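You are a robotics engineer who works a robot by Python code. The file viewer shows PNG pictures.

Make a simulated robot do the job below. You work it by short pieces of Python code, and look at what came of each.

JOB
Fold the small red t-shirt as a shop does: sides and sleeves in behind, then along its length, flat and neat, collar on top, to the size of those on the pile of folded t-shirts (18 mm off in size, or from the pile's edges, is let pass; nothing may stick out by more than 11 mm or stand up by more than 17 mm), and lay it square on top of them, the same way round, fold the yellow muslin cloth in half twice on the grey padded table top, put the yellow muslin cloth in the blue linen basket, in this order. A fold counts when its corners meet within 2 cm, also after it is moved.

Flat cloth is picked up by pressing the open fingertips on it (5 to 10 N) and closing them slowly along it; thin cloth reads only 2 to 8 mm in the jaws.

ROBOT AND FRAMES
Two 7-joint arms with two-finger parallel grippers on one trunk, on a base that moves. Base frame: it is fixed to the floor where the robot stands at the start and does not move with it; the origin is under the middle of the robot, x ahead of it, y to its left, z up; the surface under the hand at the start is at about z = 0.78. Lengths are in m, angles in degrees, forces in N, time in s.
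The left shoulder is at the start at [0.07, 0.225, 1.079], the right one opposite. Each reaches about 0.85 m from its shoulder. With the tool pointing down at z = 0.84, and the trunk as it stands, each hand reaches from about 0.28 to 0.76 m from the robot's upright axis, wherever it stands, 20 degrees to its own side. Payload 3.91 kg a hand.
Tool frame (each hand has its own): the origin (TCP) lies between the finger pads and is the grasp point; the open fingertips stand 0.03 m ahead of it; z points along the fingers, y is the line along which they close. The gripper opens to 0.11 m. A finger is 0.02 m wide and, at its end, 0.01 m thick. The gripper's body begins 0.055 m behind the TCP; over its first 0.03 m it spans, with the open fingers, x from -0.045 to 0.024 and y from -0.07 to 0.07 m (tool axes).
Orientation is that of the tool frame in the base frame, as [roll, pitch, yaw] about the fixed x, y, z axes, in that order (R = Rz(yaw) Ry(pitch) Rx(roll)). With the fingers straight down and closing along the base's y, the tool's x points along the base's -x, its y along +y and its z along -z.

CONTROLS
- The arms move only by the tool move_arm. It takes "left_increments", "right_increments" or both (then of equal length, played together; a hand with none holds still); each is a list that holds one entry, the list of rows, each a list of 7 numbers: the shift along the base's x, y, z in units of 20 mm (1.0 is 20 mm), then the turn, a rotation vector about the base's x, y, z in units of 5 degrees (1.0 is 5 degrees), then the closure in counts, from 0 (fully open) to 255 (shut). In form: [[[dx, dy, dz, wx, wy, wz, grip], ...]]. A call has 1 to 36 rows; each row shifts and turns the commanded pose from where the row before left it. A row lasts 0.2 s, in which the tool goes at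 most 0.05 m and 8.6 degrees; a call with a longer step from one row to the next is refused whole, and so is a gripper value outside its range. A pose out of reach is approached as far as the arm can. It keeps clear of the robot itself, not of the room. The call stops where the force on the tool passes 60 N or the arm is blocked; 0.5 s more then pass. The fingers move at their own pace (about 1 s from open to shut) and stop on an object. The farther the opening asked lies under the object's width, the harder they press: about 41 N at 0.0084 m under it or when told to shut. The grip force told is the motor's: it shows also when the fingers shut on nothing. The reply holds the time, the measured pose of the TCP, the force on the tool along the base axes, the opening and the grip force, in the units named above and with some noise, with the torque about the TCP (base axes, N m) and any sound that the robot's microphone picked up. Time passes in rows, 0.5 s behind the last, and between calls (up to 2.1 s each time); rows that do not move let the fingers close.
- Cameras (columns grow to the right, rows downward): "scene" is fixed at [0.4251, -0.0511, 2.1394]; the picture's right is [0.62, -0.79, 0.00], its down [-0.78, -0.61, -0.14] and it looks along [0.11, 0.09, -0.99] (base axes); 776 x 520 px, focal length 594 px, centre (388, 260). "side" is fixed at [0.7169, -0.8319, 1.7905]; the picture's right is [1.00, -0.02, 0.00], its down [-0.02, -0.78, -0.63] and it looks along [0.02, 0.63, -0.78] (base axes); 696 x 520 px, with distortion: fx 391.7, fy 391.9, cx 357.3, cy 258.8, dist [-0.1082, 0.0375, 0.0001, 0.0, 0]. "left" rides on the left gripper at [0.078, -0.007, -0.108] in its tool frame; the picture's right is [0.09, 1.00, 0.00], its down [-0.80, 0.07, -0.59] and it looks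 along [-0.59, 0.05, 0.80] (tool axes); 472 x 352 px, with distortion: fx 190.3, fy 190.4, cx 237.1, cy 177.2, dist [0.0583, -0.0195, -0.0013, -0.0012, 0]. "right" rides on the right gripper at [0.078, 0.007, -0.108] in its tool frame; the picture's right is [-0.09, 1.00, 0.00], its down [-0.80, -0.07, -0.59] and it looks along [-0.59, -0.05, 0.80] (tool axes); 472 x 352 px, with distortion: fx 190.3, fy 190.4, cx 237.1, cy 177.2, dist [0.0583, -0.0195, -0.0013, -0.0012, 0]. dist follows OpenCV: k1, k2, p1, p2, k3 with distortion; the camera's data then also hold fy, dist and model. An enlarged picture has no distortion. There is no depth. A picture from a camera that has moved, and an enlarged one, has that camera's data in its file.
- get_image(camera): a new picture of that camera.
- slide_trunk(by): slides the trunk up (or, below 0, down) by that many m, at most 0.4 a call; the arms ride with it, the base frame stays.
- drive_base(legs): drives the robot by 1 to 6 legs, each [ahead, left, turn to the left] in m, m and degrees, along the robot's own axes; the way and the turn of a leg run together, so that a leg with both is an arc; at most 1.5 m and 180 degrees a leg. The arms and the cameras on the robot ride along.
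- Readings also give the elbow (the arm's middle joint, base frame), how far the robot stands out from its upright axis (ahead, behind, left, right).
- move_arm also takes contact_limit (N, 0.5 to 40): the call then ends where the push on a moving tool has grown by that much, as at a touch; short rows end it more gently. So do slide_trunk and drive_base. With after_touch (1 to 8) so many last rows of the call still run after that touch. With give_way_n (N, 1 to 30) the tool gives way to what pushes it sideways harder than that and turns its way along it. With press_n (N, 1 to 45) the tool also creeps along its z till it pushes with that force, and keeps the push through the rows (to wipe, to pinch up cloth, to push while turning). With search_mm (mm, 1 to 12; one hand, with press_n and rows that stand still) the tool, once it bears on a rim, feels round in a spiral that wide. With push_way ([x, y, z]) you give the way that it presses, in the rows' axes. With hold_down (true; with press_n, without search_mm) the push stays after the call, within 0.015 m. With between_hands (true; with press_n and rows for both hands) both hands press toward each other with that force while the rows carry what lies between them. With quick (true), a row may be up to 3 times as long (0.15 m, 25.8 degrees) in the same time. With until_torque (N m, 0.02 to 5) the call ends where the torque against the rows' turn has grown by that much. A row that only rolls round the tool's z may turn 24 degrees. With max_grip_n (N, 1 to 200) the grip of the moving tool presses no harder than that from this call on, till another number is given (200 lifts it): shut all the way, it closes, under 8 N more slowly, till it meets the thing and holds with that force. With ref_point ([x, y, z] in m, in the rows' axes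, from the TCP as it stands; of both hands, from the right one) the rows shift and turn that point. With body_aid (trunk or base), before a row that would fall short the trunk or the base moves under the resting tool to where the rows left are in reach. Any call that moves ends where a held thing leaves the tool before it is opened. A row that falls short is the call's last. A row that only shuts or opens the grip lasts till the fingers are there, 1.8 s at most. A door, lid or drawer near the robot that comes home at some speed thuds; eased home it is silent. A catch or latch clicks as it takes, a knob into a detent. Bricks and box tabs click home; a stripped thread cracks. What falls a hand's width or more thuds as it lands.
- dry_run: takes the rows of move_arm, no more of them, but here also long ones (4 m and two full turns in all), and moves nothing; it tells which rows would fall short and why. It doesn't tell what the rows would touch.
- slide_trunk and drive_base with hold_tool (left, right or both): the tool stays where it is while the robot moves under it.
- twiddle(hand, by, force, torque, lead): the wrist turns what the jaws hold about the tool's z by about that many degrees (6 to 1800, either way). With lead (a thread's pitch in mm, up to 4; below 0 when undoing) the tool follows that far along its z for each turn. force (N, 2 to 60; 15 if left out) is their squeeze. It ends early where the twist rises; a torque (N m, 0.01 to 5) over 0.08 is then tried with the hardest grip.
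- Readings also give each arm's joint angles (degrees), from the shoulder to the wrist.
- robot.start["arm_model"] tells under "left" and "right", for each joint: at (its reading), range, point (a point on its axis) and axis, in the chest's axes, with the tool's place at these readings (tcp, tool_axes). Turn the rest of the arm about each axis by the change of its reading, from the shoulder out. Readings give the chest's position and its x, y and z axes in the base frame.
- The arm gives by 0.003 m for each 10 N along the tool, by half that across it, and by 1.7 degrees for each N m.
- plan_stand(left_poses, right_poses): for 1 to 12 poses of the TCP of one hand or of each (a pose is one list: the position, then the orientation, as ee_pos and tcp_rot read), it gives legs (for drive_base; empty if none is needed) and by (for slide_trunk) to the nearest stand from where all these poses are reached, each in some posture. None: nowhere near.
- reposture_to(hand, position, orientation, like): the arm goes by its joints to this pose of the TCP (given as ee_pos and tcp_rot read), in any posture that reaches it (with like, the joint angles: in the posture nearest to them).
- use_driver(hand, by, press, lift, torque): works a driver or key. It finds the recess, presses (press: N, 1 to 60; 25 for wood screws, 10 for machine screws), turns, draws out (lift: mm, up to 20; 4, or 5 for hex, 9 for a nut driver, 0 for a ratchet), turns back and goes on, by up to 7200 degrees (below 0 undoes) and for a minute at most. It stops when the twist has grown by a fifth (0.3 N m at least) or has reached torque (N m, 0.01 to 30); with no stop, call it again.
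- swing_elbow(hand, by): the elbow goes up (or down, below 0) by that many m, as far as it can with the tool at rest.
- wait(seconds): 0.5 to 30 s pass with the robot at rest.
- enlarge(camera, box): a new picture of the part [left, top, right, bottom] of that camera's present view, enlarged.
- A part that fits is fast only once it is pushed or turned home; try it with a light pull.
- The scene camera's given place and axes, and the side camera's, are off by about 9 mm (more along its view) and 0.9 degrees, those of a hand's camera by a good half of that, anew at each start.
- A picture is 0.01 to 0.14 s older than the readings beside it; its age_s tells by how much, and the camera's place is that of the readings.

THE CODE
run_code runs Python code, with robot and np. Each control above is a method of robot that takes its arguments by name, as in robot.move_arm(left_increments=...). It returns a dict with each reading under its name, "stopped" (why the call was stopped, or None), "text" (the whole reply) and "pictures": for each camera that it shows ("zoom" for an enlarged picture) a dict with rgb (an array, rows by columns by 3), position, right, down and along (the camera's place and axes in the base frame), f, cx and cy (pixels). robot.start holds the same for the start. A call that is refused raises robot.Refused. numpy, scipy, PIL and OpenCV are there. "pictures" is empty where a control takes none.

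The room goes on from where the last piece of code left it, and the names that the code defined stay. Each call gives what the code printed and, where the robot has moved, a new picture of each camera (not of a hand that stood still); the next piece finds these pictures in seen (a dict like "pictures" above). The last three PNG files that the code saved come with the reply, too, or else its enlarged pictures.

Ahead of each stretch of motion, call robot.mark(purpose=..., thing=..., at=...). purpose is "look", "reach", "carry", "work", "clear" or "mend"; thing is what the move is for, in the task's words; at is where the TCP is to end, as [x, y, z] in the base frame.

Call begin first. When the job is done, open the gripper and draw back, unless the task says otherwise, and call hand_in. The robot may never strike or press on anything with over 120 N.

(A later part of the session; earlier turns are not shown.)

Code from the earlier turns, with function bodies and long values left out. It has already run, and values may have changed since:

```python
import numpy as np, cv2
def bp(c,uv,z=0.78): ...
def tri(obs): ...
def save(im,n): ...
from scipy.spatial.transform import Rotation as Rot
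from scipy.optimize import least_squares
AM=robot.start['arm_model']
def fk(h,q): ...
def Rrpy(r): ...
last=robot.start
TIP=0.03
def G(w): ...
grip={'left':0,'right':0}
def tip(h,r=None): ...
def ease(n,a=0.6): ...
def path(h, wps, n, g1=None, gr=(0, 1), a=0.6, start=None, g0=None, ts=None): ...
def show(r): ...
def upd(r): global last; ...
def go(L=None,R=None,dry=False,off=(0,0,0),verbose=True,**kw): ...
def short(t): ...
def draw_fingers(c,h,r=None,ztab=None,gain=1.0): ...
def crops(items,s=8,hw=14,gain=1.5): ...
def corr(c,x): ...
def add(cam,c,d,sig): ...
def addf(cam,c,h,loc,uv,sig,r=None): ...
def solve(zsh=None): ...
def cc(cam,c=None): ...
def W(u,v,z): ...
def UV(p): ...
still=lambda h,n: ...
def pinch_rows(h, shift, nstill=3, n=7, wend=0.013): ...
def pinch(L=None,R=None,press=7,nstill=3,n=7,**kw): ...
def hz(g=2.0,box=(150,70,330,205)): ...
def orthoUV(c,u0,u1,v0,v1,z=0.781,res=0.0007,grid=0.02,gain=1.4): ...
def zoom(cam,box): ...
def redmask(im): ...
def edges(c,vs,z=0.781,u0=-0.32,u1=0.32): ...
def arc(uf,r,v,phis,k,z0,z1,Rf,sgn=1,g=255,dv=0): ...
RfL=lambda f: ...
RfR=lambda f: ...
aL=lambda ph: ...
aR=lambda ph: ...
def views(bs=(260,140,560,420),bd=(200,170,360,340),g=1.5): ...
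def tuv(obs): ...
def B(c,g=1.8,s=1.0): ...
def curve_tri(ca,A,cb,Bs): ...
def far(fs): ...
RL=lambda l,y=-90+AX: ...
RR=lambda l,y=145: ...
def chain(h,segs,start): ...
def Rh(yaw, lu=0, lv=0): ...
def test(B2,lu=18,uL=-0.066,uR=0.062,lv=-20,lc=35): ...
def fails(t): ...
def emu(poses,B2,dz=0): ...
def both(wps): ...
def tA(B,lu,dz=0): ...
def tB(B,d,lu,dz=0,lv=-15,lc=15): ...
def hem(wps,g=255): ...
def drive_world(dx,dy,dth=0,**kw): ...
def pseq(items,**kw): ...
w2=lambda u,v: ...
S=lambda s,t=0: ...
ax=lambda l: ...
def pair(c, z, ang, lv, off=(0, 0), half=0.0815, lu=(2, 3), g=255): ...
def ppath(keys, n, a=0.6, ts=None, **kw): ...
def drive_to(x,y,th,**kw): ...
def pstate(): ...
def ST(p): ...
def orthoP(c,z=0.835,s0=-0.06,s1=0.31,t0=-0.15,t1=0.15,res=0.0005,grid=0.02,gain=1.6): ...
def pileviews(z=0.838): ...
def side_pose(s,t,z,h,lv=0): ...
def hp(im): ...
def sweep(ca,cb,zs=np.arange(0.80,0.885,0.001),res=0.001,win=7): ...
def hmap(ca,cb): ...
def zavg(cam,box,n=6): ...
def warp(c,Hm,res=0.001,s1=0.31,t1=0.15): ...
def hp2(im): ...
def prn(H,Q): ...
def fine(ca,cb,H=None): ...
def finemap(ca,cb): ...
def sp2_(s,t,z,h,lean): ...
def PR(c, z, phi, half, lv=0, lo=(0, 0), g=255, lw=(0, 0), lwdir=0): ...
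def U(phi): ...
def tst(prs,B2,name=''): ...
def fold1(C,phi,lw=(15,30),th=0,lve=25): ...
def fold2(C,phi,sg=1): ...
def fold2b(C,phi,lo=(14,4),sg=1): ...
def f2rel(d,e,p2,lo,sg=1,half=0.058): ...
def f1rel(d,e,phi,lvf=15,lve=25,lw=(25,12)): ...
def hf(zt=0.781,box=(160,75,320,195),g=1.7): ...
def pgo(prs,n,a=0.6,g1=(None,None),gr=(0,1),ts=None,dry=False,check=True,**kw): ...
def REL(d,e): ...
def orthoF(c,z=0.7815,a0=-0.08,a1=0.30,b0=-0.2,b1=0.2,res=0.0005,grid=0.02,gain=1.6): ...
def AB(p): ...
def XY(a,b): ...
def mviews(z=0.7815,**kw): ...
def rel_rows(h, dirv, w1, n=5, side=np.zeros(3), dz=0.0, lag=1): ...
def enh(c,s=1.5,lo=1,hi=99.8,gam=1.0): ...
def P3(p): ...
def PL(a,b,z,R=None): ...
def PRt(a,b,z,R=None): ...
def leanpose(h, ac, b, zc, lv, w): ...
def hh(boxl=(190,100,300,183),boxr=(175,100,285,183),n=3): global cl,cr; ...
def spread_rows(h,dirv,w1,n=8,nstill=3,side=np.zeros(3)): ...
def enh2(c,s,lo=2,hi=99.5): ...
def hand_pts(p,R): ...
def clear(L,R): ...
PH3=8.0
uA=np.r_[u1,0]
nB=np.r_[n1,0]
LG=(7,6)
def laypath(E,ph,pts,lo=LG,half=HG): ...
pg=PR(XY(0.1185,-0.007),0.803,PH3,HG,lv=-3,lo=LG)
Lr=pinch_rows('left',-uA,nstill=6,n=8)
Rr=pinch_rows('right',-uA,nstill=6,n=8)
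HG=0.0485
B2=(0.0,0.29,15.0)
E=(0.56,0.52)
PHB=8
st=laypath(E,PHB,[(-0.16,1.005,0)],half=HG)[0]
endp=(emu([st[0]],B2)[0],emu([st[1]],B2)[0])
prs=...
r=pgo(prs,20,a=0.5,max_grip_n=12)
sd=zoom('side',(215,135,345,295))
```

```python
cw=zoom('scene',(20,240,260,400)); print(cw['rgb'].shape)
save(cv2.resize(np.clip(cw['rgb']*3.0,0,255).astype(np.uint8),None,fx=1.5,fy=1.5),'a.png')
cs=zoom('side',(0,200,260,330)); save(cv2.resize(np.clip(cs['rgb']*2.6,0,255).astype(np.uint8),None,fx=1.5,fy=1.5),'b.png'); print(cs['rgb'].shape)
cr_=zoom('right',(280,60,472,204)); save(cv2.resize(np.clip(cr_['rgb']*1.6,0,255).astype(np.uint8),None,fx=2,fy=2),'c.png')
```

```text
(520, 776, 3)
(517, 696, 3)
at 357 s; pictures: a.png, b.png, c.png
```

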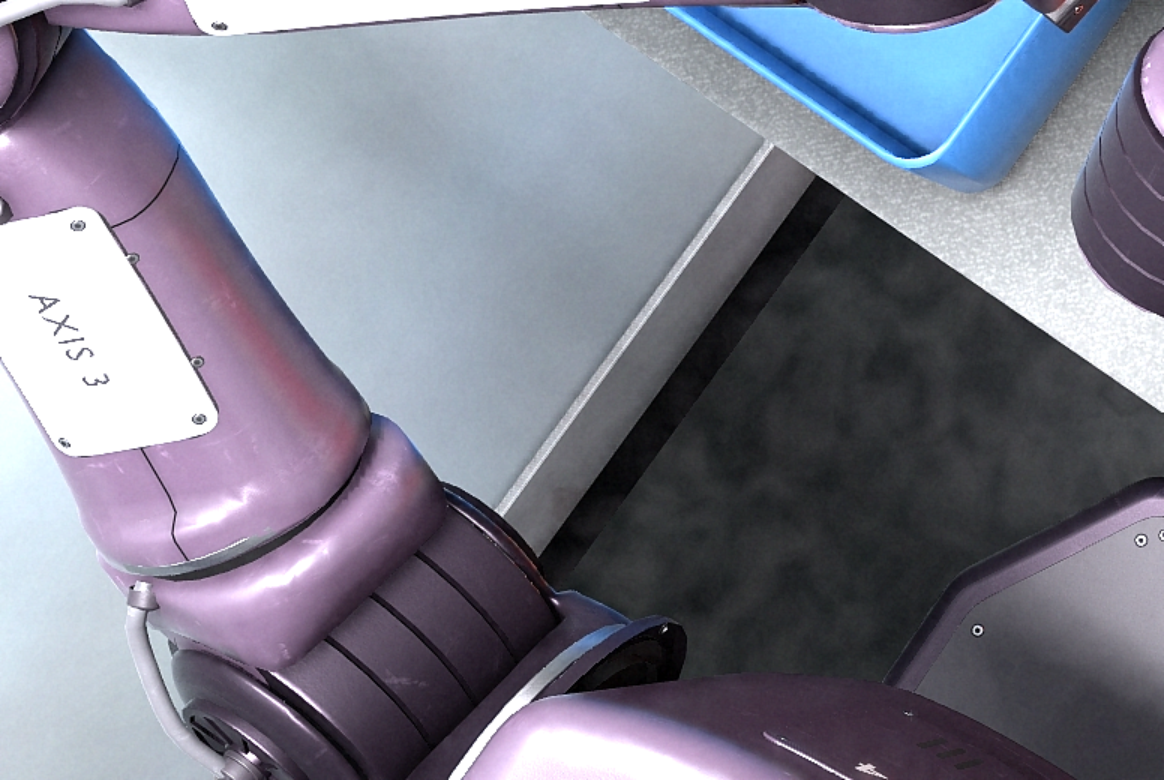

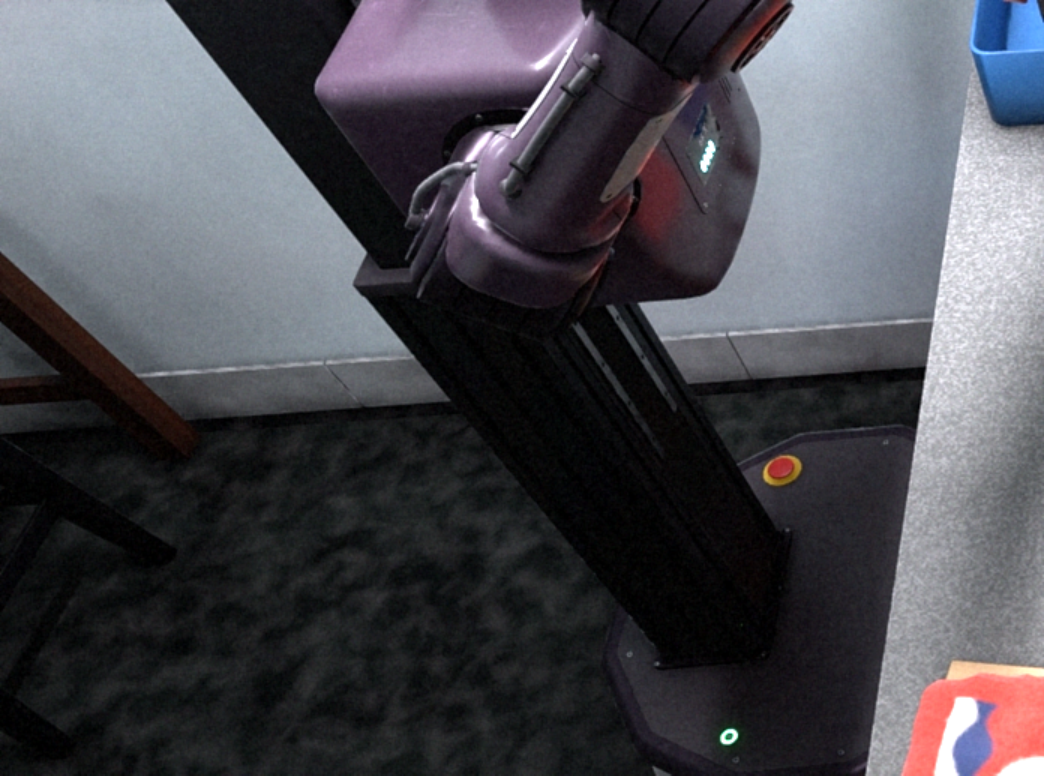

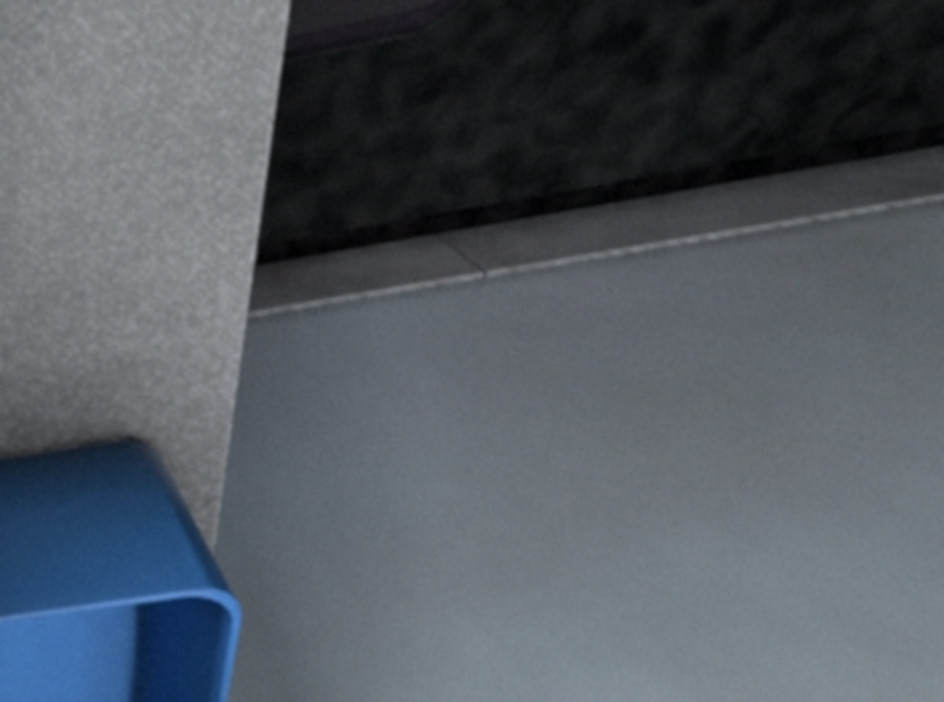

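```python
print('scene',bp(cw,np.array([[817,176],[540,556]])/1.5,0.0).round(3))
print('side',bp(cs,np.array([[925,366],[690,384],[440,402],[200,421]])/1.5,0.0).round(3))
print('right',bp(cr_,np.array([[256,266],[600,205],[940,146]])/2,0.0).round(3))
print('chair/ladder feet',bp(cs,np.array([[195,450],[170,555],[70,750]])/1.5,0.0).round(3))
```

```text
scene [[ 0.193  0.66   0.   ]
 [-0.142  0.638  0.   ]]
side [[-0.004  0.639 -0.   ]
 [-0.373  0.613  0.   ]
 [-0.758  0.588  0.   ]
 [-1.118  0.56   0.   ]]
right [[-0.073  0.644  0.   ]
 [-0.472  0.616  0.   ]
 [-0.841  0.592  0.   ]]
chair/ladder feet [[-1.098  0.504  0.   ]
 [-1.04   0.314  0.   ]
 [-1.019  0.013  0.   ]]
at 357 s; pictures: none, as the robot has not moved
```

```python
am=robot.start['arm_model']
print(am['left'])
print(last['chest position'],last['chest axes'])
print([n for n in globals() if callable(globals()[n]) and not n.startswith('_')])
```

```text
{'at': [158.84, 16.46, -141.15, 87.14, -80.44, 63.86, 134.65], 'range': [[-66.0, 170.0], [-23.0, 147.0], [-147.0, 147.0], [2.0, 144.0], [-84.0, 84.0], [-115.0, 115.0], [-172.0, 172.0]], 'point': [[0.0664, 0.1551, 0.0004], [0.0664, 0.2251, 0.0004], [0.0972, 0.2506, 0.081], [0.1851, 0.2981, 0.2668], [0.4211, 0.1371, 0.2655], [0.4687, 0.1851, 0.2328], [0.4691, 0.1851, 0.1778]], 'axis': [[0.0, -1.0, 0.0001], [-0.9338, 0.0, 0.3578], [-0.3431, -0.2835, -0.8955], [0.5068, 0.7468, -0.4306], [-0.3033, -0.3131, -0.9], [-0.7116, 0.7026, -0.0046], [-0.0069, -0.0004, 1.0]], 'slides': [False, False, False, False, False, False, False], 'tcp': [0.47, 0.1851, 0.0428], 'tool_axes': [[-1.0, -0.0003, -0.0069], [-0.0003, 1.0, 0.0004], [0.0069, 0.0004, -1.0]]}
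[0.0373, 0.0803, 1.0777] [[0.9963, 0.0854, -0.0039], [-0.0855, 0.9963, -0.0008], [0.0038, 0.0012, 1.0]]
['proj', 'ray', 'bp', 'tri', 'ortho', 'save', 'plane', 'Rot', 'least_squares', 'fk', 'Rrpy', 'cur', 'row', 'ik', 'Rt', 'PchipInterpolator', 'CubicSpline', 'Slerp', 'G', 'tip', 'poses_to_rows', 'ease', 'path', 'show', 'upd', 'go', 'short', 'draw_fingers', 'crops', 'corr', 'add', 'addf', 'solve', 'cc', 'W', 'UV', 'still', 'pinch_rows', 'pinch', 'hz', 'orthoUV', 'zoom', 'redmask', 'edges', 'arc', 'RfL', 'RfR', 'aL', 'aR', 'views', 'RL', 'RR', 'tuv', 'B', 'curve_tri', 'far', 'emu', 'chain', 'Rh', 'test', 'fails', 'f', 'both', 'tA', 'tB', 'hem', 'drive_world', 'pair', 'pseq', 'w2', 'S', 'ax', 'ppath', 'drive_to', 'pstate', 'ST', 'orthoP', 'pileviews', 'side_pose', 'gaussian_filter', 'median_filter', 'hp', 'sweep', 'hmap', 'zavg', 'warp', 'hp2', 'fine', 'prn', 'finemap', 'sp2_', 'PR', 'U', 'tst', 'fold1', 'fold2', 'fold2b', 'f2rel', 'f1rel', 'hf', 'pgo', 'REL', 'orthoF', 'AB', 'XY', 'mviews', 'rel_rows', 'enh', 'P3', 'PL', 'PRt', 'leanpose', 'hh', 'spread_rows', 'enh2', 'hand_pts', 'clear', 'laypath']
at 357 s; pictures: none, as the robot has not moved
```

```python
def elb(h,q,base,zc=1.0777):
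    _,_,pts=fk(h,q); Rb=Rot.from_euler('z',base[2],degrees=True); o=np.array([base[0],base[1],zc])
    return [Rb.apply(p+[0.0036,0,0])+o for p in pts]
def swiv(h,q):
    _,_,pts=fk(h,q); S_,E_,W_=pts[1],pts[3],pts[5]; d=(W_-S_); D=np.linalg.norm(d); d/=D
    e=E_-S_; e-=d*(e@d); up=np.array([0,0,1.])-d*d[2]; up/=np.linalg.norm(up); lf=np.cross(up,d)
    return round(float(np.degrees(np.arctan2(e@lf,e@up))),1),round(float(np.linalg.norm(e)),3),round(float(D),3)
b0=(0.033,0.0796,5.0)
for q in ([107.3,2.3,-130.9,56.2,-62.4,53.6,61.7],[124.7,18.8,-126.5,103.7,-56.7,28.4,41.0],[122.4,11.7,-125.8,102.9,-53.0,23.1,32.7],[112.6,14.9,-119.8,77.4,-61.1,30.5,68.9],[108.2,10.9,-120.0,75.2,-62.0,28.7,70.5],[148.2,33.6,-125.1,105.7,-73.0,48.5,59.6]):
    print(q,swiv('left',q),elb('left',q,b0)[3].round(3))
print(last['left_elbow'])
def ik_sw(h,p,R,q0,base,sw,zc=1.0777):
    Rb=Rot.from_euler('z',base[2],degrees=True)
    pl=Rb.inv().apply(np.array(p)-np.array([base[0],base[1],zc]))-np.array([0.0036,0,0]); Rl=Rb.inv()*R
    rg=np.array(AM[h]['range']); lo=rg[:,0]+3; hi=rg[:,1]-3; q0=np.clip(q0,lo+.01,hi-.01)
    def f(q):
        a,b,pts=fk(h,q); S_,E_,W_=pts[1],pts[3],pts[5]; d=(W_-S_); d/=np.linalg.norm(d); e=E_-S_; e-=d*(e@d); up=np.array([0,0,1.])-d*d[2]; up/=np.linalg.norm(up); lf=np.cross(up,d)
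        return np.r_[(a-pl)*100,(Rot.from_matrix(b)*Rl.inv()).as_rotvec()*30,0.02*(np.degrees(np.arctan2(e@lf,e@up))-sw)]
    s=least_squares(f,q0,bounds=(lo,hi)); return s.x,np.linalg.norm(s.fun[:3])/100
def tcp(pr): return pr[0]-pr[1].apply([0,0,TIP])
pts=[(-0.16,1.0,0),(-0.135,0.895,-2),(-0.05,0.82,-6),(0,0.789,-3)]
qL=np.array(last['left_joint angles']); qR=np.array(last['right_joint angles'])
for B2,E,ph in (((0.02,0.12,22),(0.555,0.475),4),((0.02,0.18,15),(0.56,0.475),4)):
    print(B2,E,ph)
    for sw in (55,40,25,10):
        out=[]
        for pr in laypath(E,ph,pts,half=HG):
            q,e=ik_sw('left',tcp(pr[0]),pr[0][1],qL,B2,sw); out.append((round(e,4),swiv('left',q)[0],elb('left',q,B2)[3].round(3).tolist()))
        print(' ',sw,out)
```

```text
[107.3, 2.3, -130.9, 56.2, -62.4, 53.6, 61.7] (32.5, 0.132, 0.57) [0.373 0.332 1.156]
[124.7, 18.8, -126.5, 103.7, -56.7, 28.4, 41.0] (43.3, 0.235, 0.423) [0.319 0.412 1.234]
[122.4, 11.7, -125.8, 102.9, -53.0, 23.1, 32.7] (41.5, 0.235, 0.429) [0.335 0.377 1.228]
[112.6, 14.9, -119.8, 77.4, -61.1, 30.5, 68.9] (48.4, 0.181, 0.514) [0.352 0.394 1.183]
[108.2, 10.9, -120.0, 75.2, -62.0, 28.7, 70.5] (47.9, 0.176, 0.52) [0.364 0.374 1.163]
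[148.2, 33.6, -125.1, 105.7, -73.0, 48.5, 59.6] (47.6, 0.232, 0.405) [0.215 0.474 1.293]
[0.216, 0.474, 1.292]
(0.02, 0.12, 22) (0.555, 0.475) 4
  55 [(np.float64(0.0001), 47.0, [0.09, 0.561, 1.278]), (np.float64(0.0), 55.0, [0.134, 0.591, 1.208]), (np.float64(0.0003), 39.7, [0.238, 0.525, 1.15]), (np.float64(0.0011), 19.2, [0.268, 0.481, 1.131])]
  40 [(np.float64(0.0), 40.0, [0.083, 0.543, 1.298]), (np.float64(0.0), 40.0, [0.129, 0.56, 1.256]), (np.float64(0.0), 39.3, [0.239, 0.524, 1.15]), (np.float64(0.0006), 18.5, [0.268, 0.48, 1.133])]
  25 [(np.float64(0.0001), 37.2, [0.081, 0.535, 1.305]), (np.float64(0.0001), 37.1, [0.128, 0.553, 1.265]), (np.float64(0.0), 25.3, [0.233, 0.508, 1.192]), (np.float64(0.0002), 17.9, [0.268, 0.48, 1.134])]
  10 [(np.float64(0.0002), 37.2, [0.081, 0.535, 1.305]), (np.float64(0.0001), 37.1, [0.128, 0.553, 1.265]), (np.float64(0.0001), 25.3, [0.233, 0.508, 1.192]), (np.float64(0.0), 10.0, [0.28, 0.464, 1.104])]
(0.02, 0.18, 15) (0.56, 0.475) 4
  55 [(np.float64(0.0), 52.9, [0.108, 0.63, 1.274]), (np.float64(0.0), 55.0, [0.153, 0.648, 1.223]), (np.float64(0.0), 53.6, [0.249, 0.607, 1.152]), (np.float64(0.0001), 51.7, [0.281, 0.576, 1.117])]
  40 [(np.float64(0.0), 41.9, [0.091, 0.601, 1.306]), (np.float64(0.0), 42.0, [0.145, 0.617, 1.269]), (np.float64(0.0), 40.0, [0.247, 0.589, 1.192]), (np.float64(0.0), 40.0, [0.279, 0.568, 1.147])]
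  25 [(np.float64(0.0001), 41.9, [0.091, 0.601, 1.306]), (np.float64(0.0001), 41.9, [0.145, 0.617, 1.269]), (np.float64(0.0), 31.7, [0.245, 0.573, 1.216]), (np.float64(0.0), 28.3, [0.276, 0.553, 1.18])]
  10 [(np.float64(0.0002), 41.9, [0.091, 0.601, 1.306]), (np.float64(0.0002), 41.9, [0.145, 0.617, 1.269]), (np.float64(0.0001), 31.7, [0.245, 0.573, 1.216]), (np.float64(0.0001), 28.3, [0.276, 0.553, 1.18])]
at 357 s; pictures: none, as the robot has not moved
```

```python
def wrist_of(h,pr,q0):
    return None
# quick geometric model: wrist centre offset in the tool frame
_,Rm0,p0=fk('left',qL); t0_=fk('left',qL)[0]; wl=Rm0.T@(p0[5]-t0_); print('wrist in tool frame',wl.round(3))
lu=np.linalg.norm(p0[3]-p0[1]); lf_=np.linalg.norm(p0[5]-p0[3]); print(lu,lf_)
def qe(h,pr,B,sw,zc=1.0777):
    s=1 if h=='left' else -1; th=np.radians(B[2]); S_=np.array([B[0]+0.07*np.cos(th)-s*0.225*np.sin(th),B[1]+0.07*np.sin(th)+s*0.225*np.cos(th),zc])
    W_=tcp(pr)+pr[1].apply([0,0,wl[2]]); d=W_-S_; D=np.linalg.norm(d); d/=D
    x=(D*D+lu*lu-lf_*lf_)/(2*D); r=np.sqrt(max(lu*lu-x*x,0.08**2)); up=np.array([0,0,1.])-d*d[2]; up/=np.linalg.norm(up); l=np.cross(up,d)
    return S_+d*x+r*(np.cos(np.radians(sw))*up+s*np.sin(np.radians(sw))*l),D
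pts=[(-0.145,1.0,-10),(-0.135,0.895,-10),(-0.05,0.82,-8),(0,0.789,-3)]
res=[]
for Ex in (0.53,0.55,0.57,0.59):
  for Ey in (0.465,0.48):
    for ph in (4,):
      lp=laypath((Ex,Ey),ph,pts,half=HG)
      for bx in (0.0,0.02):
        for by in np.arange(0.0,0.2,0.02):
          for th in range(10,46,5):
            B=(bx,by,th); eL=[qe('left',p[0],B,50) for p in lp]; eR=[qe('right',p[1],B,50) for p in lp]
            Dm=max(max(e[1] for e in eL),max(e[1] for e in eR)); cl=min(0.657+0.068*e[0][0]-e[0][1]-0.083 for e in eL)
            if Dm<0.575: res.append((round(cl,3),round(Dm,3),Ex,Ey,ph,bx,round(by,2),th))
res.sort(reverse=True)
for x in res[:25]: print(*x)
cbz=zoom('scene',(180,310,390,480)); save(cv2.resize(np.clip(cbz['rgb']*2.6,0,255).astype(np.uint8),None,fx=1.5,fy=1.5),'a.png')
```

```text
wrist in tool frame [-0.    0.   -0.19]
0.30064651209703125 0.3158478413077301
-0.023 0.572 0.53 0.465 4 0.02 0.16 25
-0.03 0.575 0.53 0.465 4 0.02 0.16 20
-0.037 0.574 0.55 0.465 4 0.02 0.18 20
-0.037 0.567 0.53 0.465 4 0.02 0.18 25
-0.039 0.574 0.53 0.465 4 0.0 0.18 20
-0.041 0.57 0.53 0.48 4 0.02 0.18 25
-0.045 0.56 0.53 0.465 4 0.02 0.18 20
-0.049 0.571 0.53 0.48 4 0.02 0.18 20
at 357 s; pictures: a.png
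```

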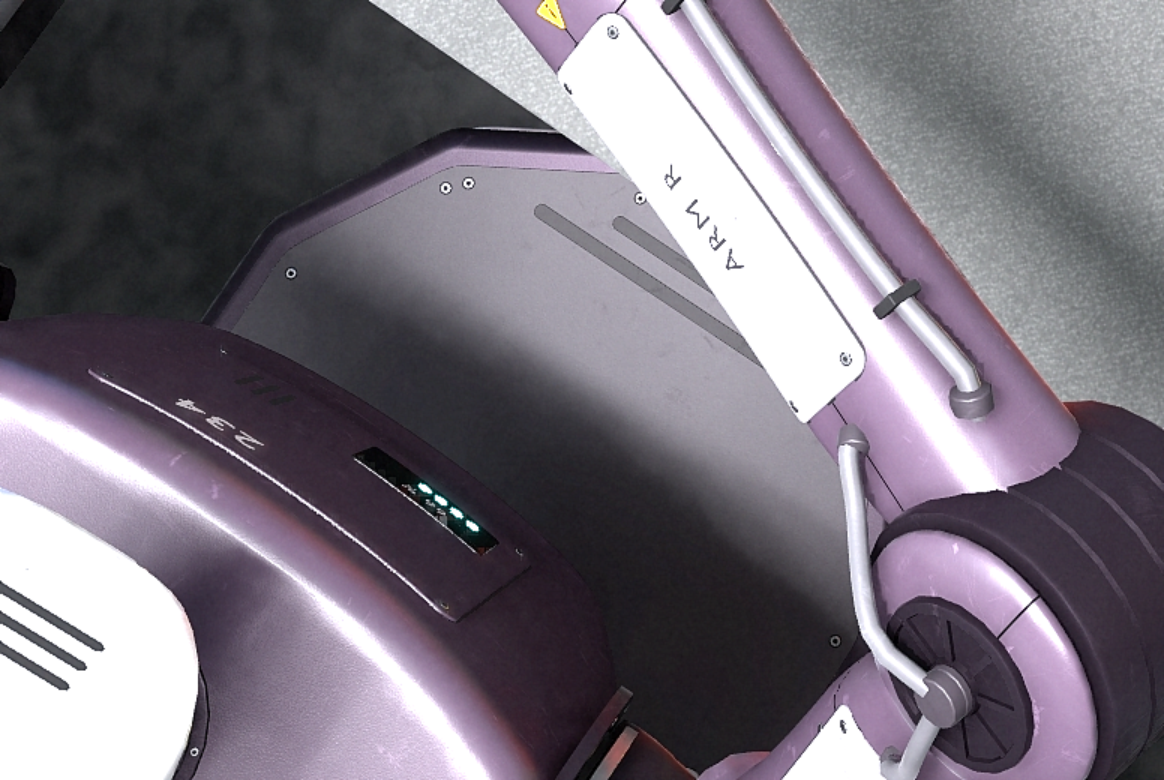

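```python
pts=[(-0.15,0.995,-6),(-0.135,0.895,-8),(-0.05,0.82,-7),(0,0.789,-3)]
def floor_margin(p):
    x,y=p; return min(y-(0.361+0.07*(x-0.32)),(0.683+0.07*(x-0.741))-y,x-(0.321-0.07*(y-0.361)),(0.764-0.07*(y-0.392))-x)
res=[]
for ph in (4,25,45,60,75,94):
  u=np.array([np.cos(np.radians(ph)),np.sin(np.radians(ph))]); n=np.array([-u[1],u[0]])
  for Ex in np.arange(0.43,0.60,0.02):
    for Ey in np.arange(0.47,0.58,0.015):
      E_=np.array([Ex,Ey]); fm=min(floor_margin(E_+u*s_+n*b_) for s_ in (-0.14,0.035) for b_ in (-0.072,0.072))
      if fm<0.02: continue
      lp=laypath(E_,ph,pts,half=HG)
      for bx in (0.02,):
        for by in np.arange(0.08,0.24,0.02):
          for th in range(15,71,5):
            B=(bx,by,th); eL=[qe('left',p[0],B,50) for p in lp]; eR=[qe('right',p[1],B,50) for p in lp]
            Dm=max(max(e[1] for e in eL),max(e[1] for e in eR)); cl=min(0.657+0.068*e[0][0]-e[0][1]-0.083 for e in eL)
            if Dm<0.58: res.append((round(cl,3),round(Dm,3),round(Ex,3),round(Ey,3),ph,bx,round(by,2),th,round(fm,3)))
res.sort(reverse=True)
for ph in (4,25,45,60,75,94):
    for x in [r_ for r_ in res if r_[4]==ph][:5]: print(*x)
    print()
```

```text
0.016 0.575 0.49 0.47 4 0.02 0.1 30 0.025
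-0.001 0.568 0.49 0.47 4 0.02 0.12 30 0.025
-0.002 0.576 0.51 0.47 4 0.02 0.12 25 0.024
-0.003 0.573 0.49 0.485 4 0.02 0.12 30 0.037
-0.006 0.579 0.49 0.5 4 0.02 0.12 30 0.038

-0.013 0.571 0.49 0.515 25 0.02 0.14 35 0.023
-0.016 0.579 0.49 0.53 25 0.02 0.14 35 0.024
-0.028 0.563 0.49 0.515 25 0.02 0.16 35 0.023
-0.032 0.569 0.49 0.53 25 0.02 0.16 35 0.024
-0.033 0.577 0.49 0.515 25 0.02 0.18 40 0.023

-0.014 0.579 0.49 0.545 45 0.02 0.16 40 0.026
-0.021 0.579 0.51 0.545 45 0.02 0.18 40 0.024
-0.029 0.563 0.49 0.545 45 0.02 0.18 40 0.026
-0.031 0.574 0.49 0.545 45 0.02 0.2 45 0.026
-0.033 0.575 0.49 0.56 45 0.02 0.18 40 0.028

0.012 0.579 0.47 0.56 60 0.02 0.16 50 0.025
-0.002 0.571 0.47 0.56 60 0.02 0.18 50 0.025
-0.004 0.578 0.47 0.56 60 0.02 0.16 45 0.025
-0.008 0.573 0.49 0.56 60 0.02 0.18 45 0.03
-0.012 0.58 0.51 0.56 60 0.02 0.2 45 0.029

0.04 0.574 0.45 0.56 75 0.02 0.14 55 0.029
0.027 0.576 0.45 0.56 75 0.02 0.18 60 0.029
0.023 0.565 0.45 0.56 75 0.02 0.16 55 0.029
0.021 0.571 0.45 0.575 75 0.02 0.16 55 0.03
0.02 0.575 0.47 0.56 75 0.02 0.18 55 0.032

0.108 0.58 0.43 0.53 94 0.02 0.08 60 0.021
0.094 0.574 0.43 0.53 94 0.02 0.12 65 0.021
0.089 0.564 0.43 0.53 94 0.02 0.1 60 0.021
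0.088 0.576 0.43 0.545 94 0.02 0.1 60 0.036
0.085 0.579 0.45 0.545 94 0.02 0.12 60 0.035
at 357 s; pictures: none, as the robot has not moved
```

```python
for zz in (0.15,0.22,0.3):
    P=bp(cbz,np.array([[203,322],[275,218],[460,130],[560,130]])/1.5,zz); print(zz,np.linalg.norm(P[:,:2]-[0.033,0.0796],axis=1).round(3),(P[:,:2]-[0.033,0.0796]).round(3).tolist())
sd=zavg('side',(240,140,320,220),6); rr=zavg('right',(180,70,300,160),6); ll=zavg('left',(190,55,310,145),6)
print(sd['rgb'].shape,rr['rgb'].shape)
save(cv2.resize(np.clip(sd['rgb']*2.4,0,255).astype(np.uint8),None,fx=1.5,fy=1.5,interpolation=cv2.INTER_CUBIC),'a.png')
save(cv2.resize(np.hstack([np.clip(ll['rgb']*2.2,0,255),np.clip(rr['rgb']*1.6,0,255)]).astype(np.uint8),None,fx=1.7,fy=1.7,interpolation=cv2.INTER_CUBIC),'b.png')
```

```text
0.15 [0.278 0.28  0.267 0.257] [[-0.056, 0.272], [0.031, 0.278], [0.16, 0.214], [0.204, 0.157]]
0.22 [0.261 0.267 0.262 0.257] [[-0.04, 0.257], [0.044, 0.264], [0.168, 0.201], [0.211, 0.147]]
0.3 [0.242 0.254 0.258 0.257] [[-0.022, 0.241], [0.058, 0.247], [0.178, 0.187], [0.218, 0.135]]
(517, 696, 3) (351, 472, 3)
at 357 s; pictures: a.png, b.png
```

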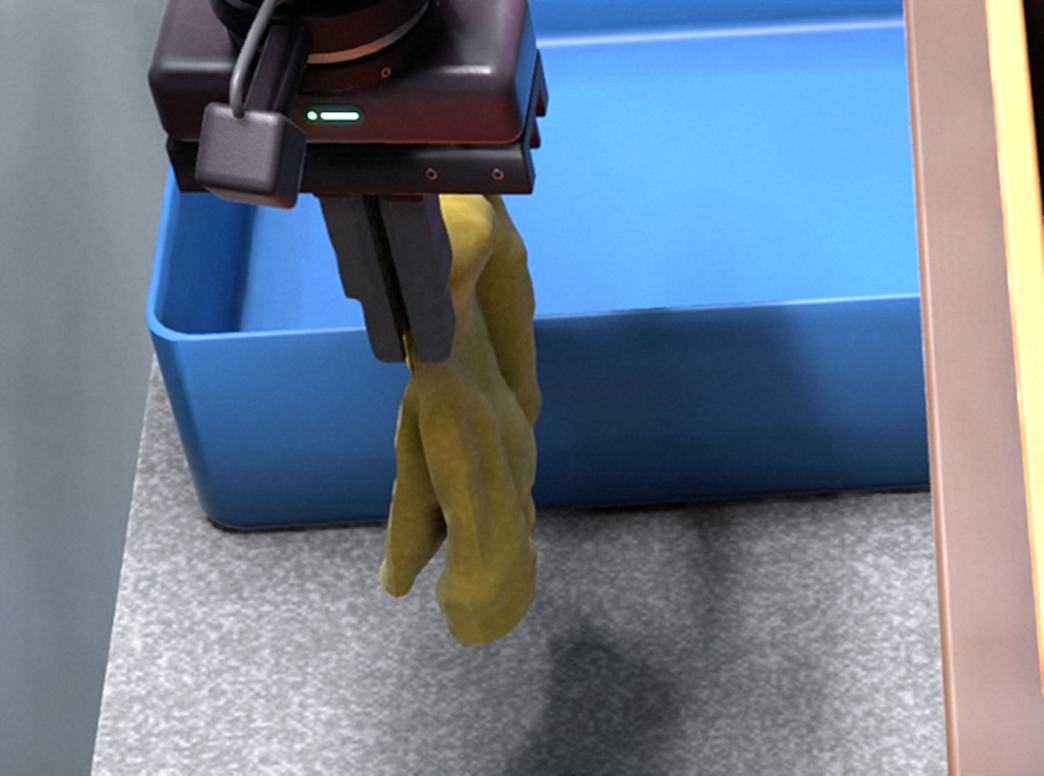

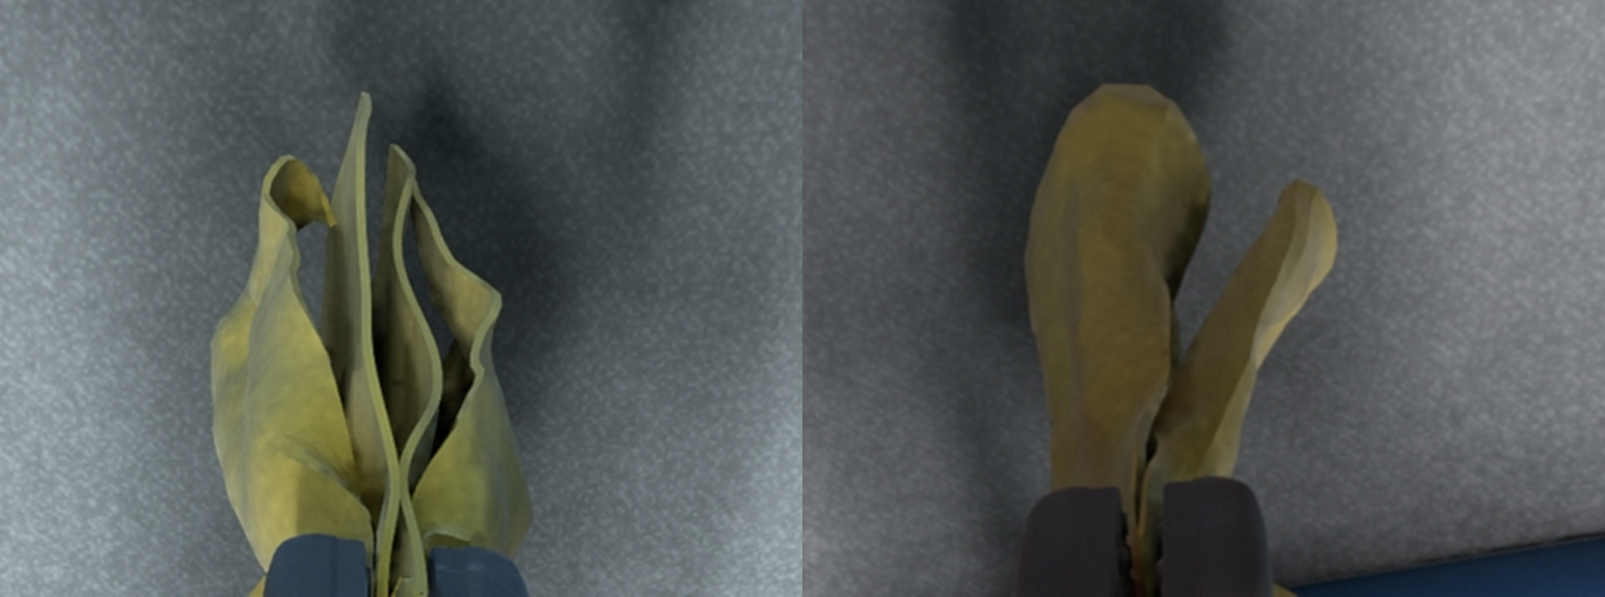

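```python
for nm,a_,b_ in (('bottom',(478,640),(1130-802,85)),('top',(397,595),(1300-802,182))):
    P,e=tri([(sd,np.array(a_)/1.5),(rr,np.array(b_)/1.7)]); print(nm,P.round(4),(P-tip('right')).round(4),e)
def chk(prs,B,qL,qR,sw=48):
    for pr in prs:
        qL,eL=ik_sw('left',tcp(pr[0]),pr[0][1],qL,B,sw); qR,eR=ik_sw('right',tcp(pr[1]),pr[1][1],qR,B,-sw)
        PL_=elb('left',qL,B); PR_=elb('right',qR,B)
        print('  err %.4f %.4f'%(eL,eR),'L',qL.round(0),PL_[3].round(3),'wall %.3f'%(0.657+0.068*PL_[3][0]-PL_[3][1]-0.083),'R',qR.round(0),PR_[3].round(3))
    return qL,qR
B2=(0.02,0.125,58.0); E=(0.455,0.54); PHB=94
mid=PR((0.46,0.29),1.012,45,HG-0.0015,lv=0,lo=LG)
print('phase 1'); q1,q2=chk([mid],b0,qL,qR)
for k in (0.33,0.66,1.0):
    B=tuple(np.array(b0)*(1-k)+np.array(B2)*k); print('drive',np.round(B,2)); q1,q2=chk([mid],B,q1,q2)
pts=[(-0.145,1.0,-4),(-0.135,0.905,-8),(-0.05,0.82,-7),(0,0.789,-3)]
print('lay'); lp=laypath(E,PHB,pts,half=HG); chk(lp,B2,q1,q2)
tst([mid]+lp,B2)
```

```text
bottom [0.4648 0.1478 0.8793] [ 0.0028 -0.0183 -0.1216] [array([-2.6,  1.3]), array([-4.4,  2.8])]
top [0.4356 0.1657 0.8858] [-0.0265 -0.0003 -0.1152] [array([-1.6,  0.6]), array([-2.8,  1.3])]
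phase 1
  err 0.0000 0.0011 L [ 165.   41. -139.  117.  -69.   47.  104.] [0.14  0.504 1.3  ] wall 0.079 R [ 136.  -20. -121.   55.  -74.   66.   33.] [ 0.311 -0.003  1.269]
drive [ 0.03  0.09 22.49]
  err 0.0000 0.0001 L [ 139.   24. -112.   99.  -75.   44.   98.] [0.141 0.497 1.288] wall 0.087 R [ 134.   11. -114.   80.  -81.   49.   42.] [ 0.396 -0.04   1.281]
drive [ 0.02  0.11 39.98]
  err 0.0000 0.0000 L [ 130.   -1. -100.   77.  -81.   43.   85.] [0.126 0.455 1.271] wall 0.127 R [ 150.   36. -129.  102.  -77.   49.   52.] [ 0.431 -0.054  1.291]
drive [ 0.02  0.12 58.  ]
  err 0.0132 0.0635 L [ 147.  -20. -115.   73.  -38.   63.  105.] [0.05  0.372 1.306] wall 0.206 R [ 167.   53. -144.  117.  -81.   43.   62.] [ 0.477 -0.01   1.258]
lay
  err 0.0007 0.0054 L [ 129.  -20. -101.   57.  -81.   45.  116.] [0.083 0.423 1.249] wall 0.157 R [ 147.   29. -144.   86.  -81.   54.    0.] [0.447 0.129 1.294]
  err 0.0000 0.0001 L [ 116.  -15. -102.   65.  -72.   34.  122.] [0.083 0.472 1.2  ] wall 0.107 R [ 131.   31. -137.   85.  -81.   43.    3.] [0.48  0.164 1.242]
  err 0.0000 0.0001 L [ 106.  -11. -110.   59.  -67.   30.  112.] [0.081 0.501 1.151] wall 0.078 R [ 110.   21. -126.   62.  -81.   36.   -0.] [0.47  0.249 1.164]
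  err 0.0000 0.0002 L [ 100.  -12. -111.   52.  -70.   24.  103.] [0.084 0.505 1.123] wall 0.074 R [ 101.   14. -119.   47.  -81.   32.   -5.] [0.451 0.282 1.123]
 (0.02, 0.125, 58.0) -> left row 1, 2, 3  short by 0.067 m and 1.0 | right row 1, 2  short by 0.068 m and 1.0
at 357 s; pictures: scene, side
```

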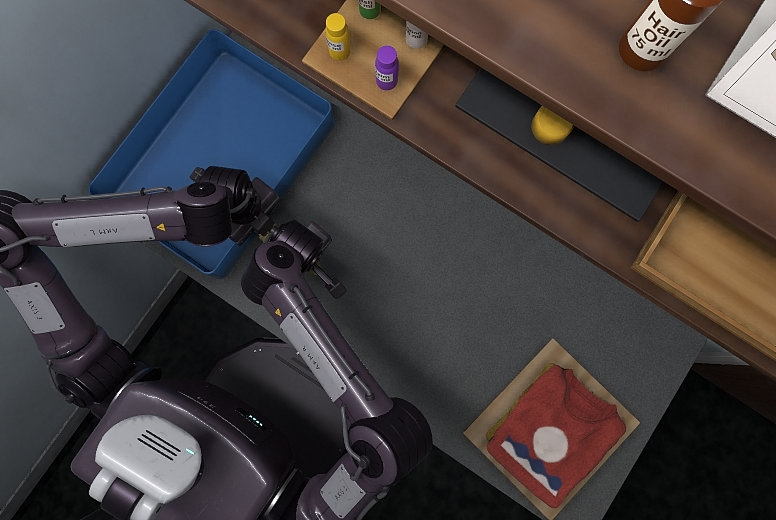

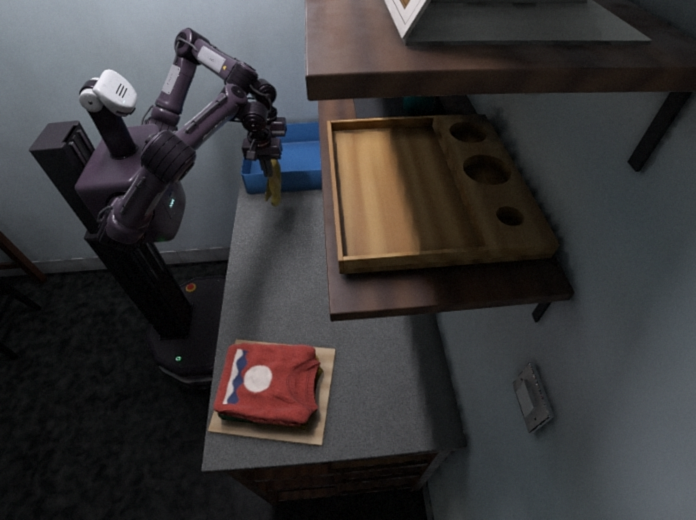

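```python
import time
def fkf(h):
    m=AM[h]; ax=np.array(m['axis'],float); ax/=np.linalg.norm(ax,axis=1)[:,None]; pt=np.array(m['point'],float); at=np.radians(m['at']); K=[np.array([[0,-a[2],a[1]],[a[2],0,-a[0]],[-a[1],a[0],0]]) for a in ax]; K2=[k@k for k in K]; tc=np.array(m['tcp']); TA=np.array(m['tool_axes']).T
    def f(q):
        R=np.eye(3); t=np.zeros(3); P=np.zeros((7,3)); A=np.zeros((7,3)); d=q-at
        for i in range(7):
            P[i]=R@pt[i]+t; A[i]=R@ax[i]; Ri=np.eye(3)+np.sin(d[i])*K[i]+(1-np.cos(d[i]))*K2[i]; t=t+R@(pt[i]-Ri@pt[i]); R=R@Ri
        return R@tc+t,R@TA,P,A
    return f
FK={h:fkf(h) for h in ('left','right')}; RG={h:np.radians(np.array(AM[h]['range'],float)) for h in FK}
def ikf(h,pr,q,B,sw=48,mg=4,zc=1.0777,it=25):
    th=np.radians(B[2]); Rb=np.array([[np.cos(th),-np.sin(th),0],[np.sin(th),np.cos(th),0],[0,0,1]]); o=np.array([B[0],B[1],zc])
    p=Rb.T@(tcp(pr)-o)-[0.0036,0,0]; Rl=Rb.T@pr[1].as_matrix(); lo=RG[h][:,0]+np.radians(mg); hi=RG[h][:,1]-np.radians(mg); q=np.clip(np.radians(q),lo,hi); s=1 if h=='left' else -1
    for k in range(it):
        a,b,P,A=FK[h](q); M=Rl@b.T; w=0.5*np.array([M[2,1]-M[1,2],M[0,2]-M[2,0],M[1,0]-M[0,1]])
        d=P[5]-P[1]; d/=np.linalg.norm(d); e=P[3]-P[1]; e-=d*(e@d); up=np.array([0,0,1.])-d*d[2]; up/=np.linalg.norm(up); lf=np.cross(up,d); an=np.arctan2(e@lf,e@up); tg=-np.sin(an)*up+np.cos(an)*lf
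        Je=np.cross(A,P[3]-P)@tg; Je[3:]=0
        J=np.vstack([np.cross(A,a-P).T,0.3*A.T,0.01*Je]); r=np.r_[p-a,0.3*w,0.01*np.linalg.norm(e)*(np.radians(s*sw)-an)]
        free=np.ones(7,bool)
        for _ in range(3):
            Jf=J*free; dq=np.linalg.solve(Jf.T@Jf+1e-6*np.eye(7),Jf.T@r); bad=((q>=hi-1e-9)&(dq>0))|((q<=lo+1e-9)&(dq<0))
            if not bad.any(): break
            free&=~bad
        dq*=min(1,0.35/max(abs(dq).max(),1e-9)); q=np.clip(q+dq,lo,hi)
        if abs(dq).max()<2e-3: break
    a,b,P,A=FK[h](q); M=Rl@b.T; w=0.5*np.array([M[2,1]-M[1,2],M[0,2]-M[2,0],M[1,0]-M[0,1]])
    return np.degrees(q),np.linalg.norm(p-a)+0.3*np.linalg.norm(w),Rb@(P[3]+[0.0036,0,0])+o
def ev(lp,B,q1=qL,q2=qR,zc=1.0777):
    er=0; cl=1; q4=200
    for pr in lp:
        q1,e1,El=ikf('left',pr[0],q1,B,zc=zc); q2,e2,Er=ikf('right',pr[1],q2,B,zc=zc); er=max(er,e1,e2); cl=min(cl,0.657+0.068*El[0]-El[1]-0.083); q4=min(q4,q1[3],q2[3])
        if er>0.003: break
    return er,cl,q4
pts=[(-0.15,1.0,-4),(-0.145,0.905,-8),(0,0.789,-3)]
t0=time.time(); res=[]
for ph,Es in ((4,[(0.49,0.465),(0.51,0.465),(0.53,0.465)]),(-10,[(0.49,0.45),(0.51,0.45)]),(60,[(0.47,0.565),(0.49,0.565)]),(75,[(0.44,0.56),(0.46,0.56)]),(94,[(0.41,0.54),(0.43,0.54),(0.45,0.545)])):
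    u=np.array([np.cos(np.radians(ph)),np.sin(np.radians(ph))]); n=np.array([-u[1],u[0]])
    for E_ in Es:
        fm=min(floor_margin(np.array(E_)+u*s_+n*b_) for s_ in (-0.15,0.025) for b_ in (-0.072,0.072)); lp=laypath(E_,ph,pts,half=HG)
        for by in (0.04,0.06,0.08,0.10,0.12,0.14):
            for th in ((20,25,30,35) if ph<10 else (40,45,50,55,60)):
                er,cl,q4=ev(lp,(0.03,by,th))
                if er<0.001: res.append((round(cl,3),round(q4),E_,ph,by,th,round(fm,3)))
print(time.time()-t0); res.sort(reverse=True)
for ph in (4,-10,60,75,94):
    for x in [r_ for r_ in res if r_[3]==ph and r_[1]>=30][:8]: print(*x)
    print()
```

```text
3.164876937866211
0.081 35 (0.49, 0.465) 4 0.04 30 0.02
0.075 40 (0.49, 0.465) 4 0.06 35 0.02
0.07 31 (0.51, 0.465) 4 0.06 30 0.019
0.06 39 (0.49, 0.465) 4 0.06 30 0.02
0.053 38 (0.49, 0.465) 4 0.08 35 0.02
0.049 35 (0.51, 0.465) 4 0.08 30 0.019
0.045 40 (0.51, 0.465) 4 0.1 35 0.019
0.041 40 (0.53, 0.465) 4 0.1 30 0.017

0.074 37 (0.49, 0.45) -10 0.08 35 0.001
0.069 38 (0.51, 0.45) -10 0.08 30 -0.0
0.057 39 (0.49, 0.45) -10 0.08 30 0.001
0.053 41 (0.49, 0.45) -10 0.1 35 0.001
0.049 40 (0.51, 0.45) -10 0.1 30 -0.0
0.036 44 (0.49, 0.45) -10 0.1 30 0.001
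0.034 45 (0.51, 0.45) -10 0.1 25 -0.0
0.032 35 (0.49, 0.45) -10 0.12 35 0.001

0.059 35 (0.47, 0.565) 60 0.1 50 0.019
0.058 40 (0.47, 0.565) 60 0.12 55 0.019
0.051 39 (0.49, 0.565) 60 0.12 50 0.027
0.042 37 (0.47, 0.565) 60 0.14 55 0.019
0.042 31 (0.47, 0.565) 60 0.12 50 0.019
0.035 35 (0.49, 0.565) 60 0.14 50 0.027
0.026 40 (0.47, 0.565) 60 0.14 50 0.019
0.02 40 (0.49, 0.565) 60 0.14 45 0.027

0.127 36 (0.44, 0.56) 75 0.06 60 0.016
0.109 36 (0.44, 0.56) 75 0.08 60 0.016
0.092 34 (0.44, 0.56) 75 0.08 55 0.016
0.092 32 (0.44, 0.56) 75 0.1 60 0.016
0.085 31 (0.46, 0.56) 75 0.1 55 0.024
0.076 37 (0.44, 0.56) 75 0.12 60 0.016
0.073 34 (0.44, 0.56) 75 0.1 55 0.016
0.07 36 (0.46, 0.56) 75 0.14 60 0.024

0.107 40 (0.41, 0.54) 94 0.06 60 0.022
0.101 37 (0.43, 0.54) 94 0.08 60 0.021
0.087 42 (0.41, 0.54) 94 0.08 60 0.022
0.072 37 (0.45, 0.545) 94 0.1 55 0.025
0.068 53 (0.41, 0.54) 94 0.1 60 0.022
0.067 41 (0.41, 0.54) 94 0.08 55 0.022
0.059 35 (0.43, 0.54) 94 0.1 55 0.021
0.053 39 (0.45, 0.545) 94 0.12 55 0.025
at 357 s; pictures: none, as the robot has not moved
```

```python
pts=[(-0.158,0.965,-4),(-0.148,0.91,-8),(-0.105,0.872,-9),(-0.058,0.828,-8),(-0.018,0.80,-5),(0,0.792,-3)]
for B2,E in (((0.03,0.09,32),(0.51,0.47)),((0.035,0.085,32),(0.51,0.47)),((0.03,0.095,33),(0.52,0.47))):
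    lp=laypath(E,4,pts,half=HG); print(B2,E,ev(lp,B2))
    q1,q2=qL,qR
    for pr in lp:
        q1,e1,El=ikf('left',pr[0],q1,B2); q2,e2,Er=ikf('right',pr[1],q2,B2); print('  ',q1.round(0),El.round(3),round(0.657+0.068*El[0]-El[1]-0.083,3),q2.round(0))
    ep=[(emu([p[0]],B2)[0],emu([p[1]],B2)[0]) for p in lp]
    pgo(ep,24,dry=True)
```

```text
(0.03, 0.09, 32) (0.51, 0.47) (np.float64(1.3306621406696198e-05), np.float64(0.04583405376600032), np.float64(36.57367252178362))
   [ 137.   28. -129.   89.  -80.   49.   22.] [0.067 0.528 1.27 ] 0.05 [ 125.   -0. -101.   80.  -77.   39.  112.]
   [ 128.   25. -128.   85.  -80.   45.   22.] [0.101 0.535 1.239] 0.046 [ 121.    1. -107.   82.  -68.   38.  114.]
   [ 119.   17. -128.   71.  -80.   45.   18.] [0.152 0.519 1.209] 0.066 [ 115.    1. -111.   76.  -67.   37.  107.]
   [ 109.    8. -128.   54.  -80.   44.   12.] [0.198 0.494 1.164] 0.093 [ 108.    0. -114.   67.  -68.   34.   98.]
   [ 101.    0. -129.   37.  -80.   45.    6.] [0.229 0.464 1.124] 0.126 [ 103.   -1. -114.   58.  -70.   29.   90.]
   [ 103.   -1. -139.   41.  -66.   53.   18.] [0.23  0.458 1.134] 0.131 [ 101.   -2. -113.   54.  -71.   26.   87.]
sep 0.0952..0.0974
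DRY OK {}
(0.035, 0.085, 32) (0.51, 0.47) (np.float64(1.3220025811165141e-05), np.float64(0.04845775481682864), np.float64(38.51582557072953))
   [ 138.   29. -130.   90.  -80.   49.   21.] [0.067 0.525 1.27 ] 0.053 [ 125.   -2. -101.   79.  -77.   38.  112.]
   [ 128.   26. -128.   86.  -80.   45.   21.] [0.102 0.532 1.24 ] 0.048 [ 120.   -0. -107.   81.  -68.   38.  114.]
   [ 119.   18. -128.   72.  -80.   44.   17.] [0.152 0.517 1.209] 0.067 [ 115.    0. -111.   75.  -67.   37.  107.]
   [ 109.   10. -128.   55.  -80.   44.   12.] [0.199 0.494 1.165] 0.093 [ 108.   -1. -114.   66.  -68.   34.   98.]
   [ 101.    2. -128.   39.  -80.   44.    6.] [0.229 0.466 1.127] 0.123 [ 103.   -2. -114.   57.  -70.   29.   90.]
   [ 102.    0. -135.   39.  -70.   50.   13.] [0.234 0.458 1.129] 0.132 [ 101.   -3. -113.   53.  -71.   26.   87.]
sep 0.0951..0.0975
DRY OK {}
(0.03, 0.095, 33) (0.52, 0.47) (np.float64(0.0006102032833877321), np.float64(0.0503331131495109), np.float64(27.486331988611266))
   [ 135.   25. -128.   86.  -80.   49.   22.] [0.077 0.526 1.269] 0.053 [ 126.    2. -103.   82.  -76.   39.  112.]
   [ 126.   22. -127.   82.  -80.   46.   21.] [0.111 0.531 1.238] 0.05 [ 121.    4. -109.   83.  -67.   38.  114.]
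   [ 118.   13. -128.   67.  -80.   47.   17.] [0.162 0.511 1.206] 0.074 [ 116.    4. -113.   77.  -66.   37.  106.]
   [ 108.    3. -131.   48.  -80.   48.   11.] [0.209 0.48  1.159] 0.108 [ 109.    3. -115.   68.  -67.   34.   98.]
   [ 105.   -4. -143.   41.  -65.   58.   19.] [0.23  0.453 1.14 ] 0.137 [ 104.    2. -115.   59.  -69.   29.   90.]
   [  99.   -8. -143.   27.  -70.   59.   12.] [0.243 0.435 1.108] 0.156 [ 102.    1. -114.   55.  -70.   27.   87.]
sep 0.0951..0.0973
DRY OK {}
at 357 s; pictures: scene, side
```

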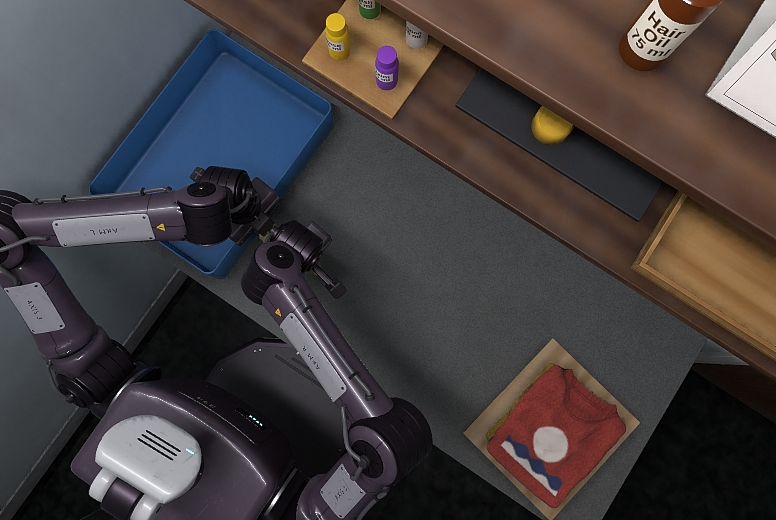

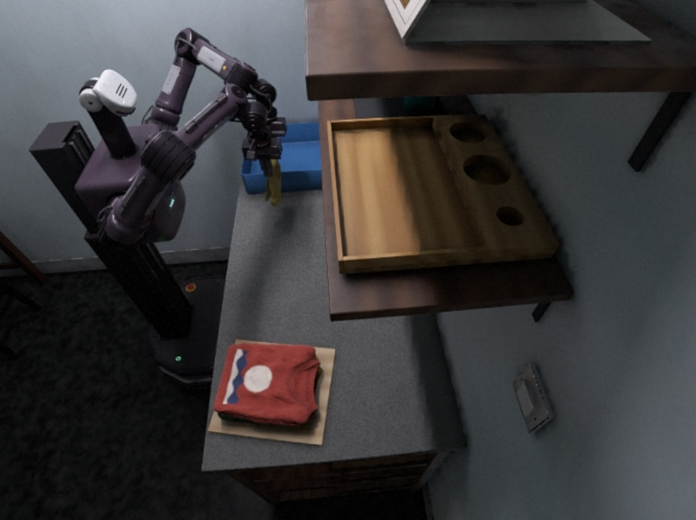

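```python
B2=(0.033,0.085,30.0); E=(0.505,0.47)
lp=laypath(E,4,pts+[(0.025,0.785,-3)],half=HG); print(ev(lp,B2))
hc=(tip('left')+tip('right'))/2; d_=Rot.from_euler('z',25,degrees=True).apply(hc-[0.033,0.0796,0])+[B2[0],B2[1],0.03]
robot.mark(purpose='carry',thing='yellow muslin cloth',at=[float(v) for v in d_])
r=drive_to(*B2)
print(last['left_elbow'],last['right_elbow'],last['stands out'])
```

```text
(np.float64(9.047838223122593e-05), np.float64(0.04077235122766461), np.float64(29.23319278482122))
t 359.2 stopped None
  left tip [0.3471 0.4313 1.0009] rot [-179.6, 6.7, 112.9] F [0.0, 2.3, -1.6] w 0.0059 gf 13.3 q [148.2, 33.5, -125.0, 105.6, -73.0, 48.6, 59.5]
  right tip [0.3864 0.342  1.0009] rot [179.6, 5.6, -67.1] F [0.1, 2.3, -1.4] w 0.0035 gf 13.4 q [138.2, 6.9, -108.5, 91.1, -69.6, 47.6, 94.4]
  base [0.0349, 0.0867, 29.8] chest [0.0367, 0.0858, 1.0777]
[0.034, 0.518, 1.292] [0.392, 0.01, 1.297] [0.51, 0.26, 0.45, 0.31]
at 359 s; pictures: scene, right, left, side
```

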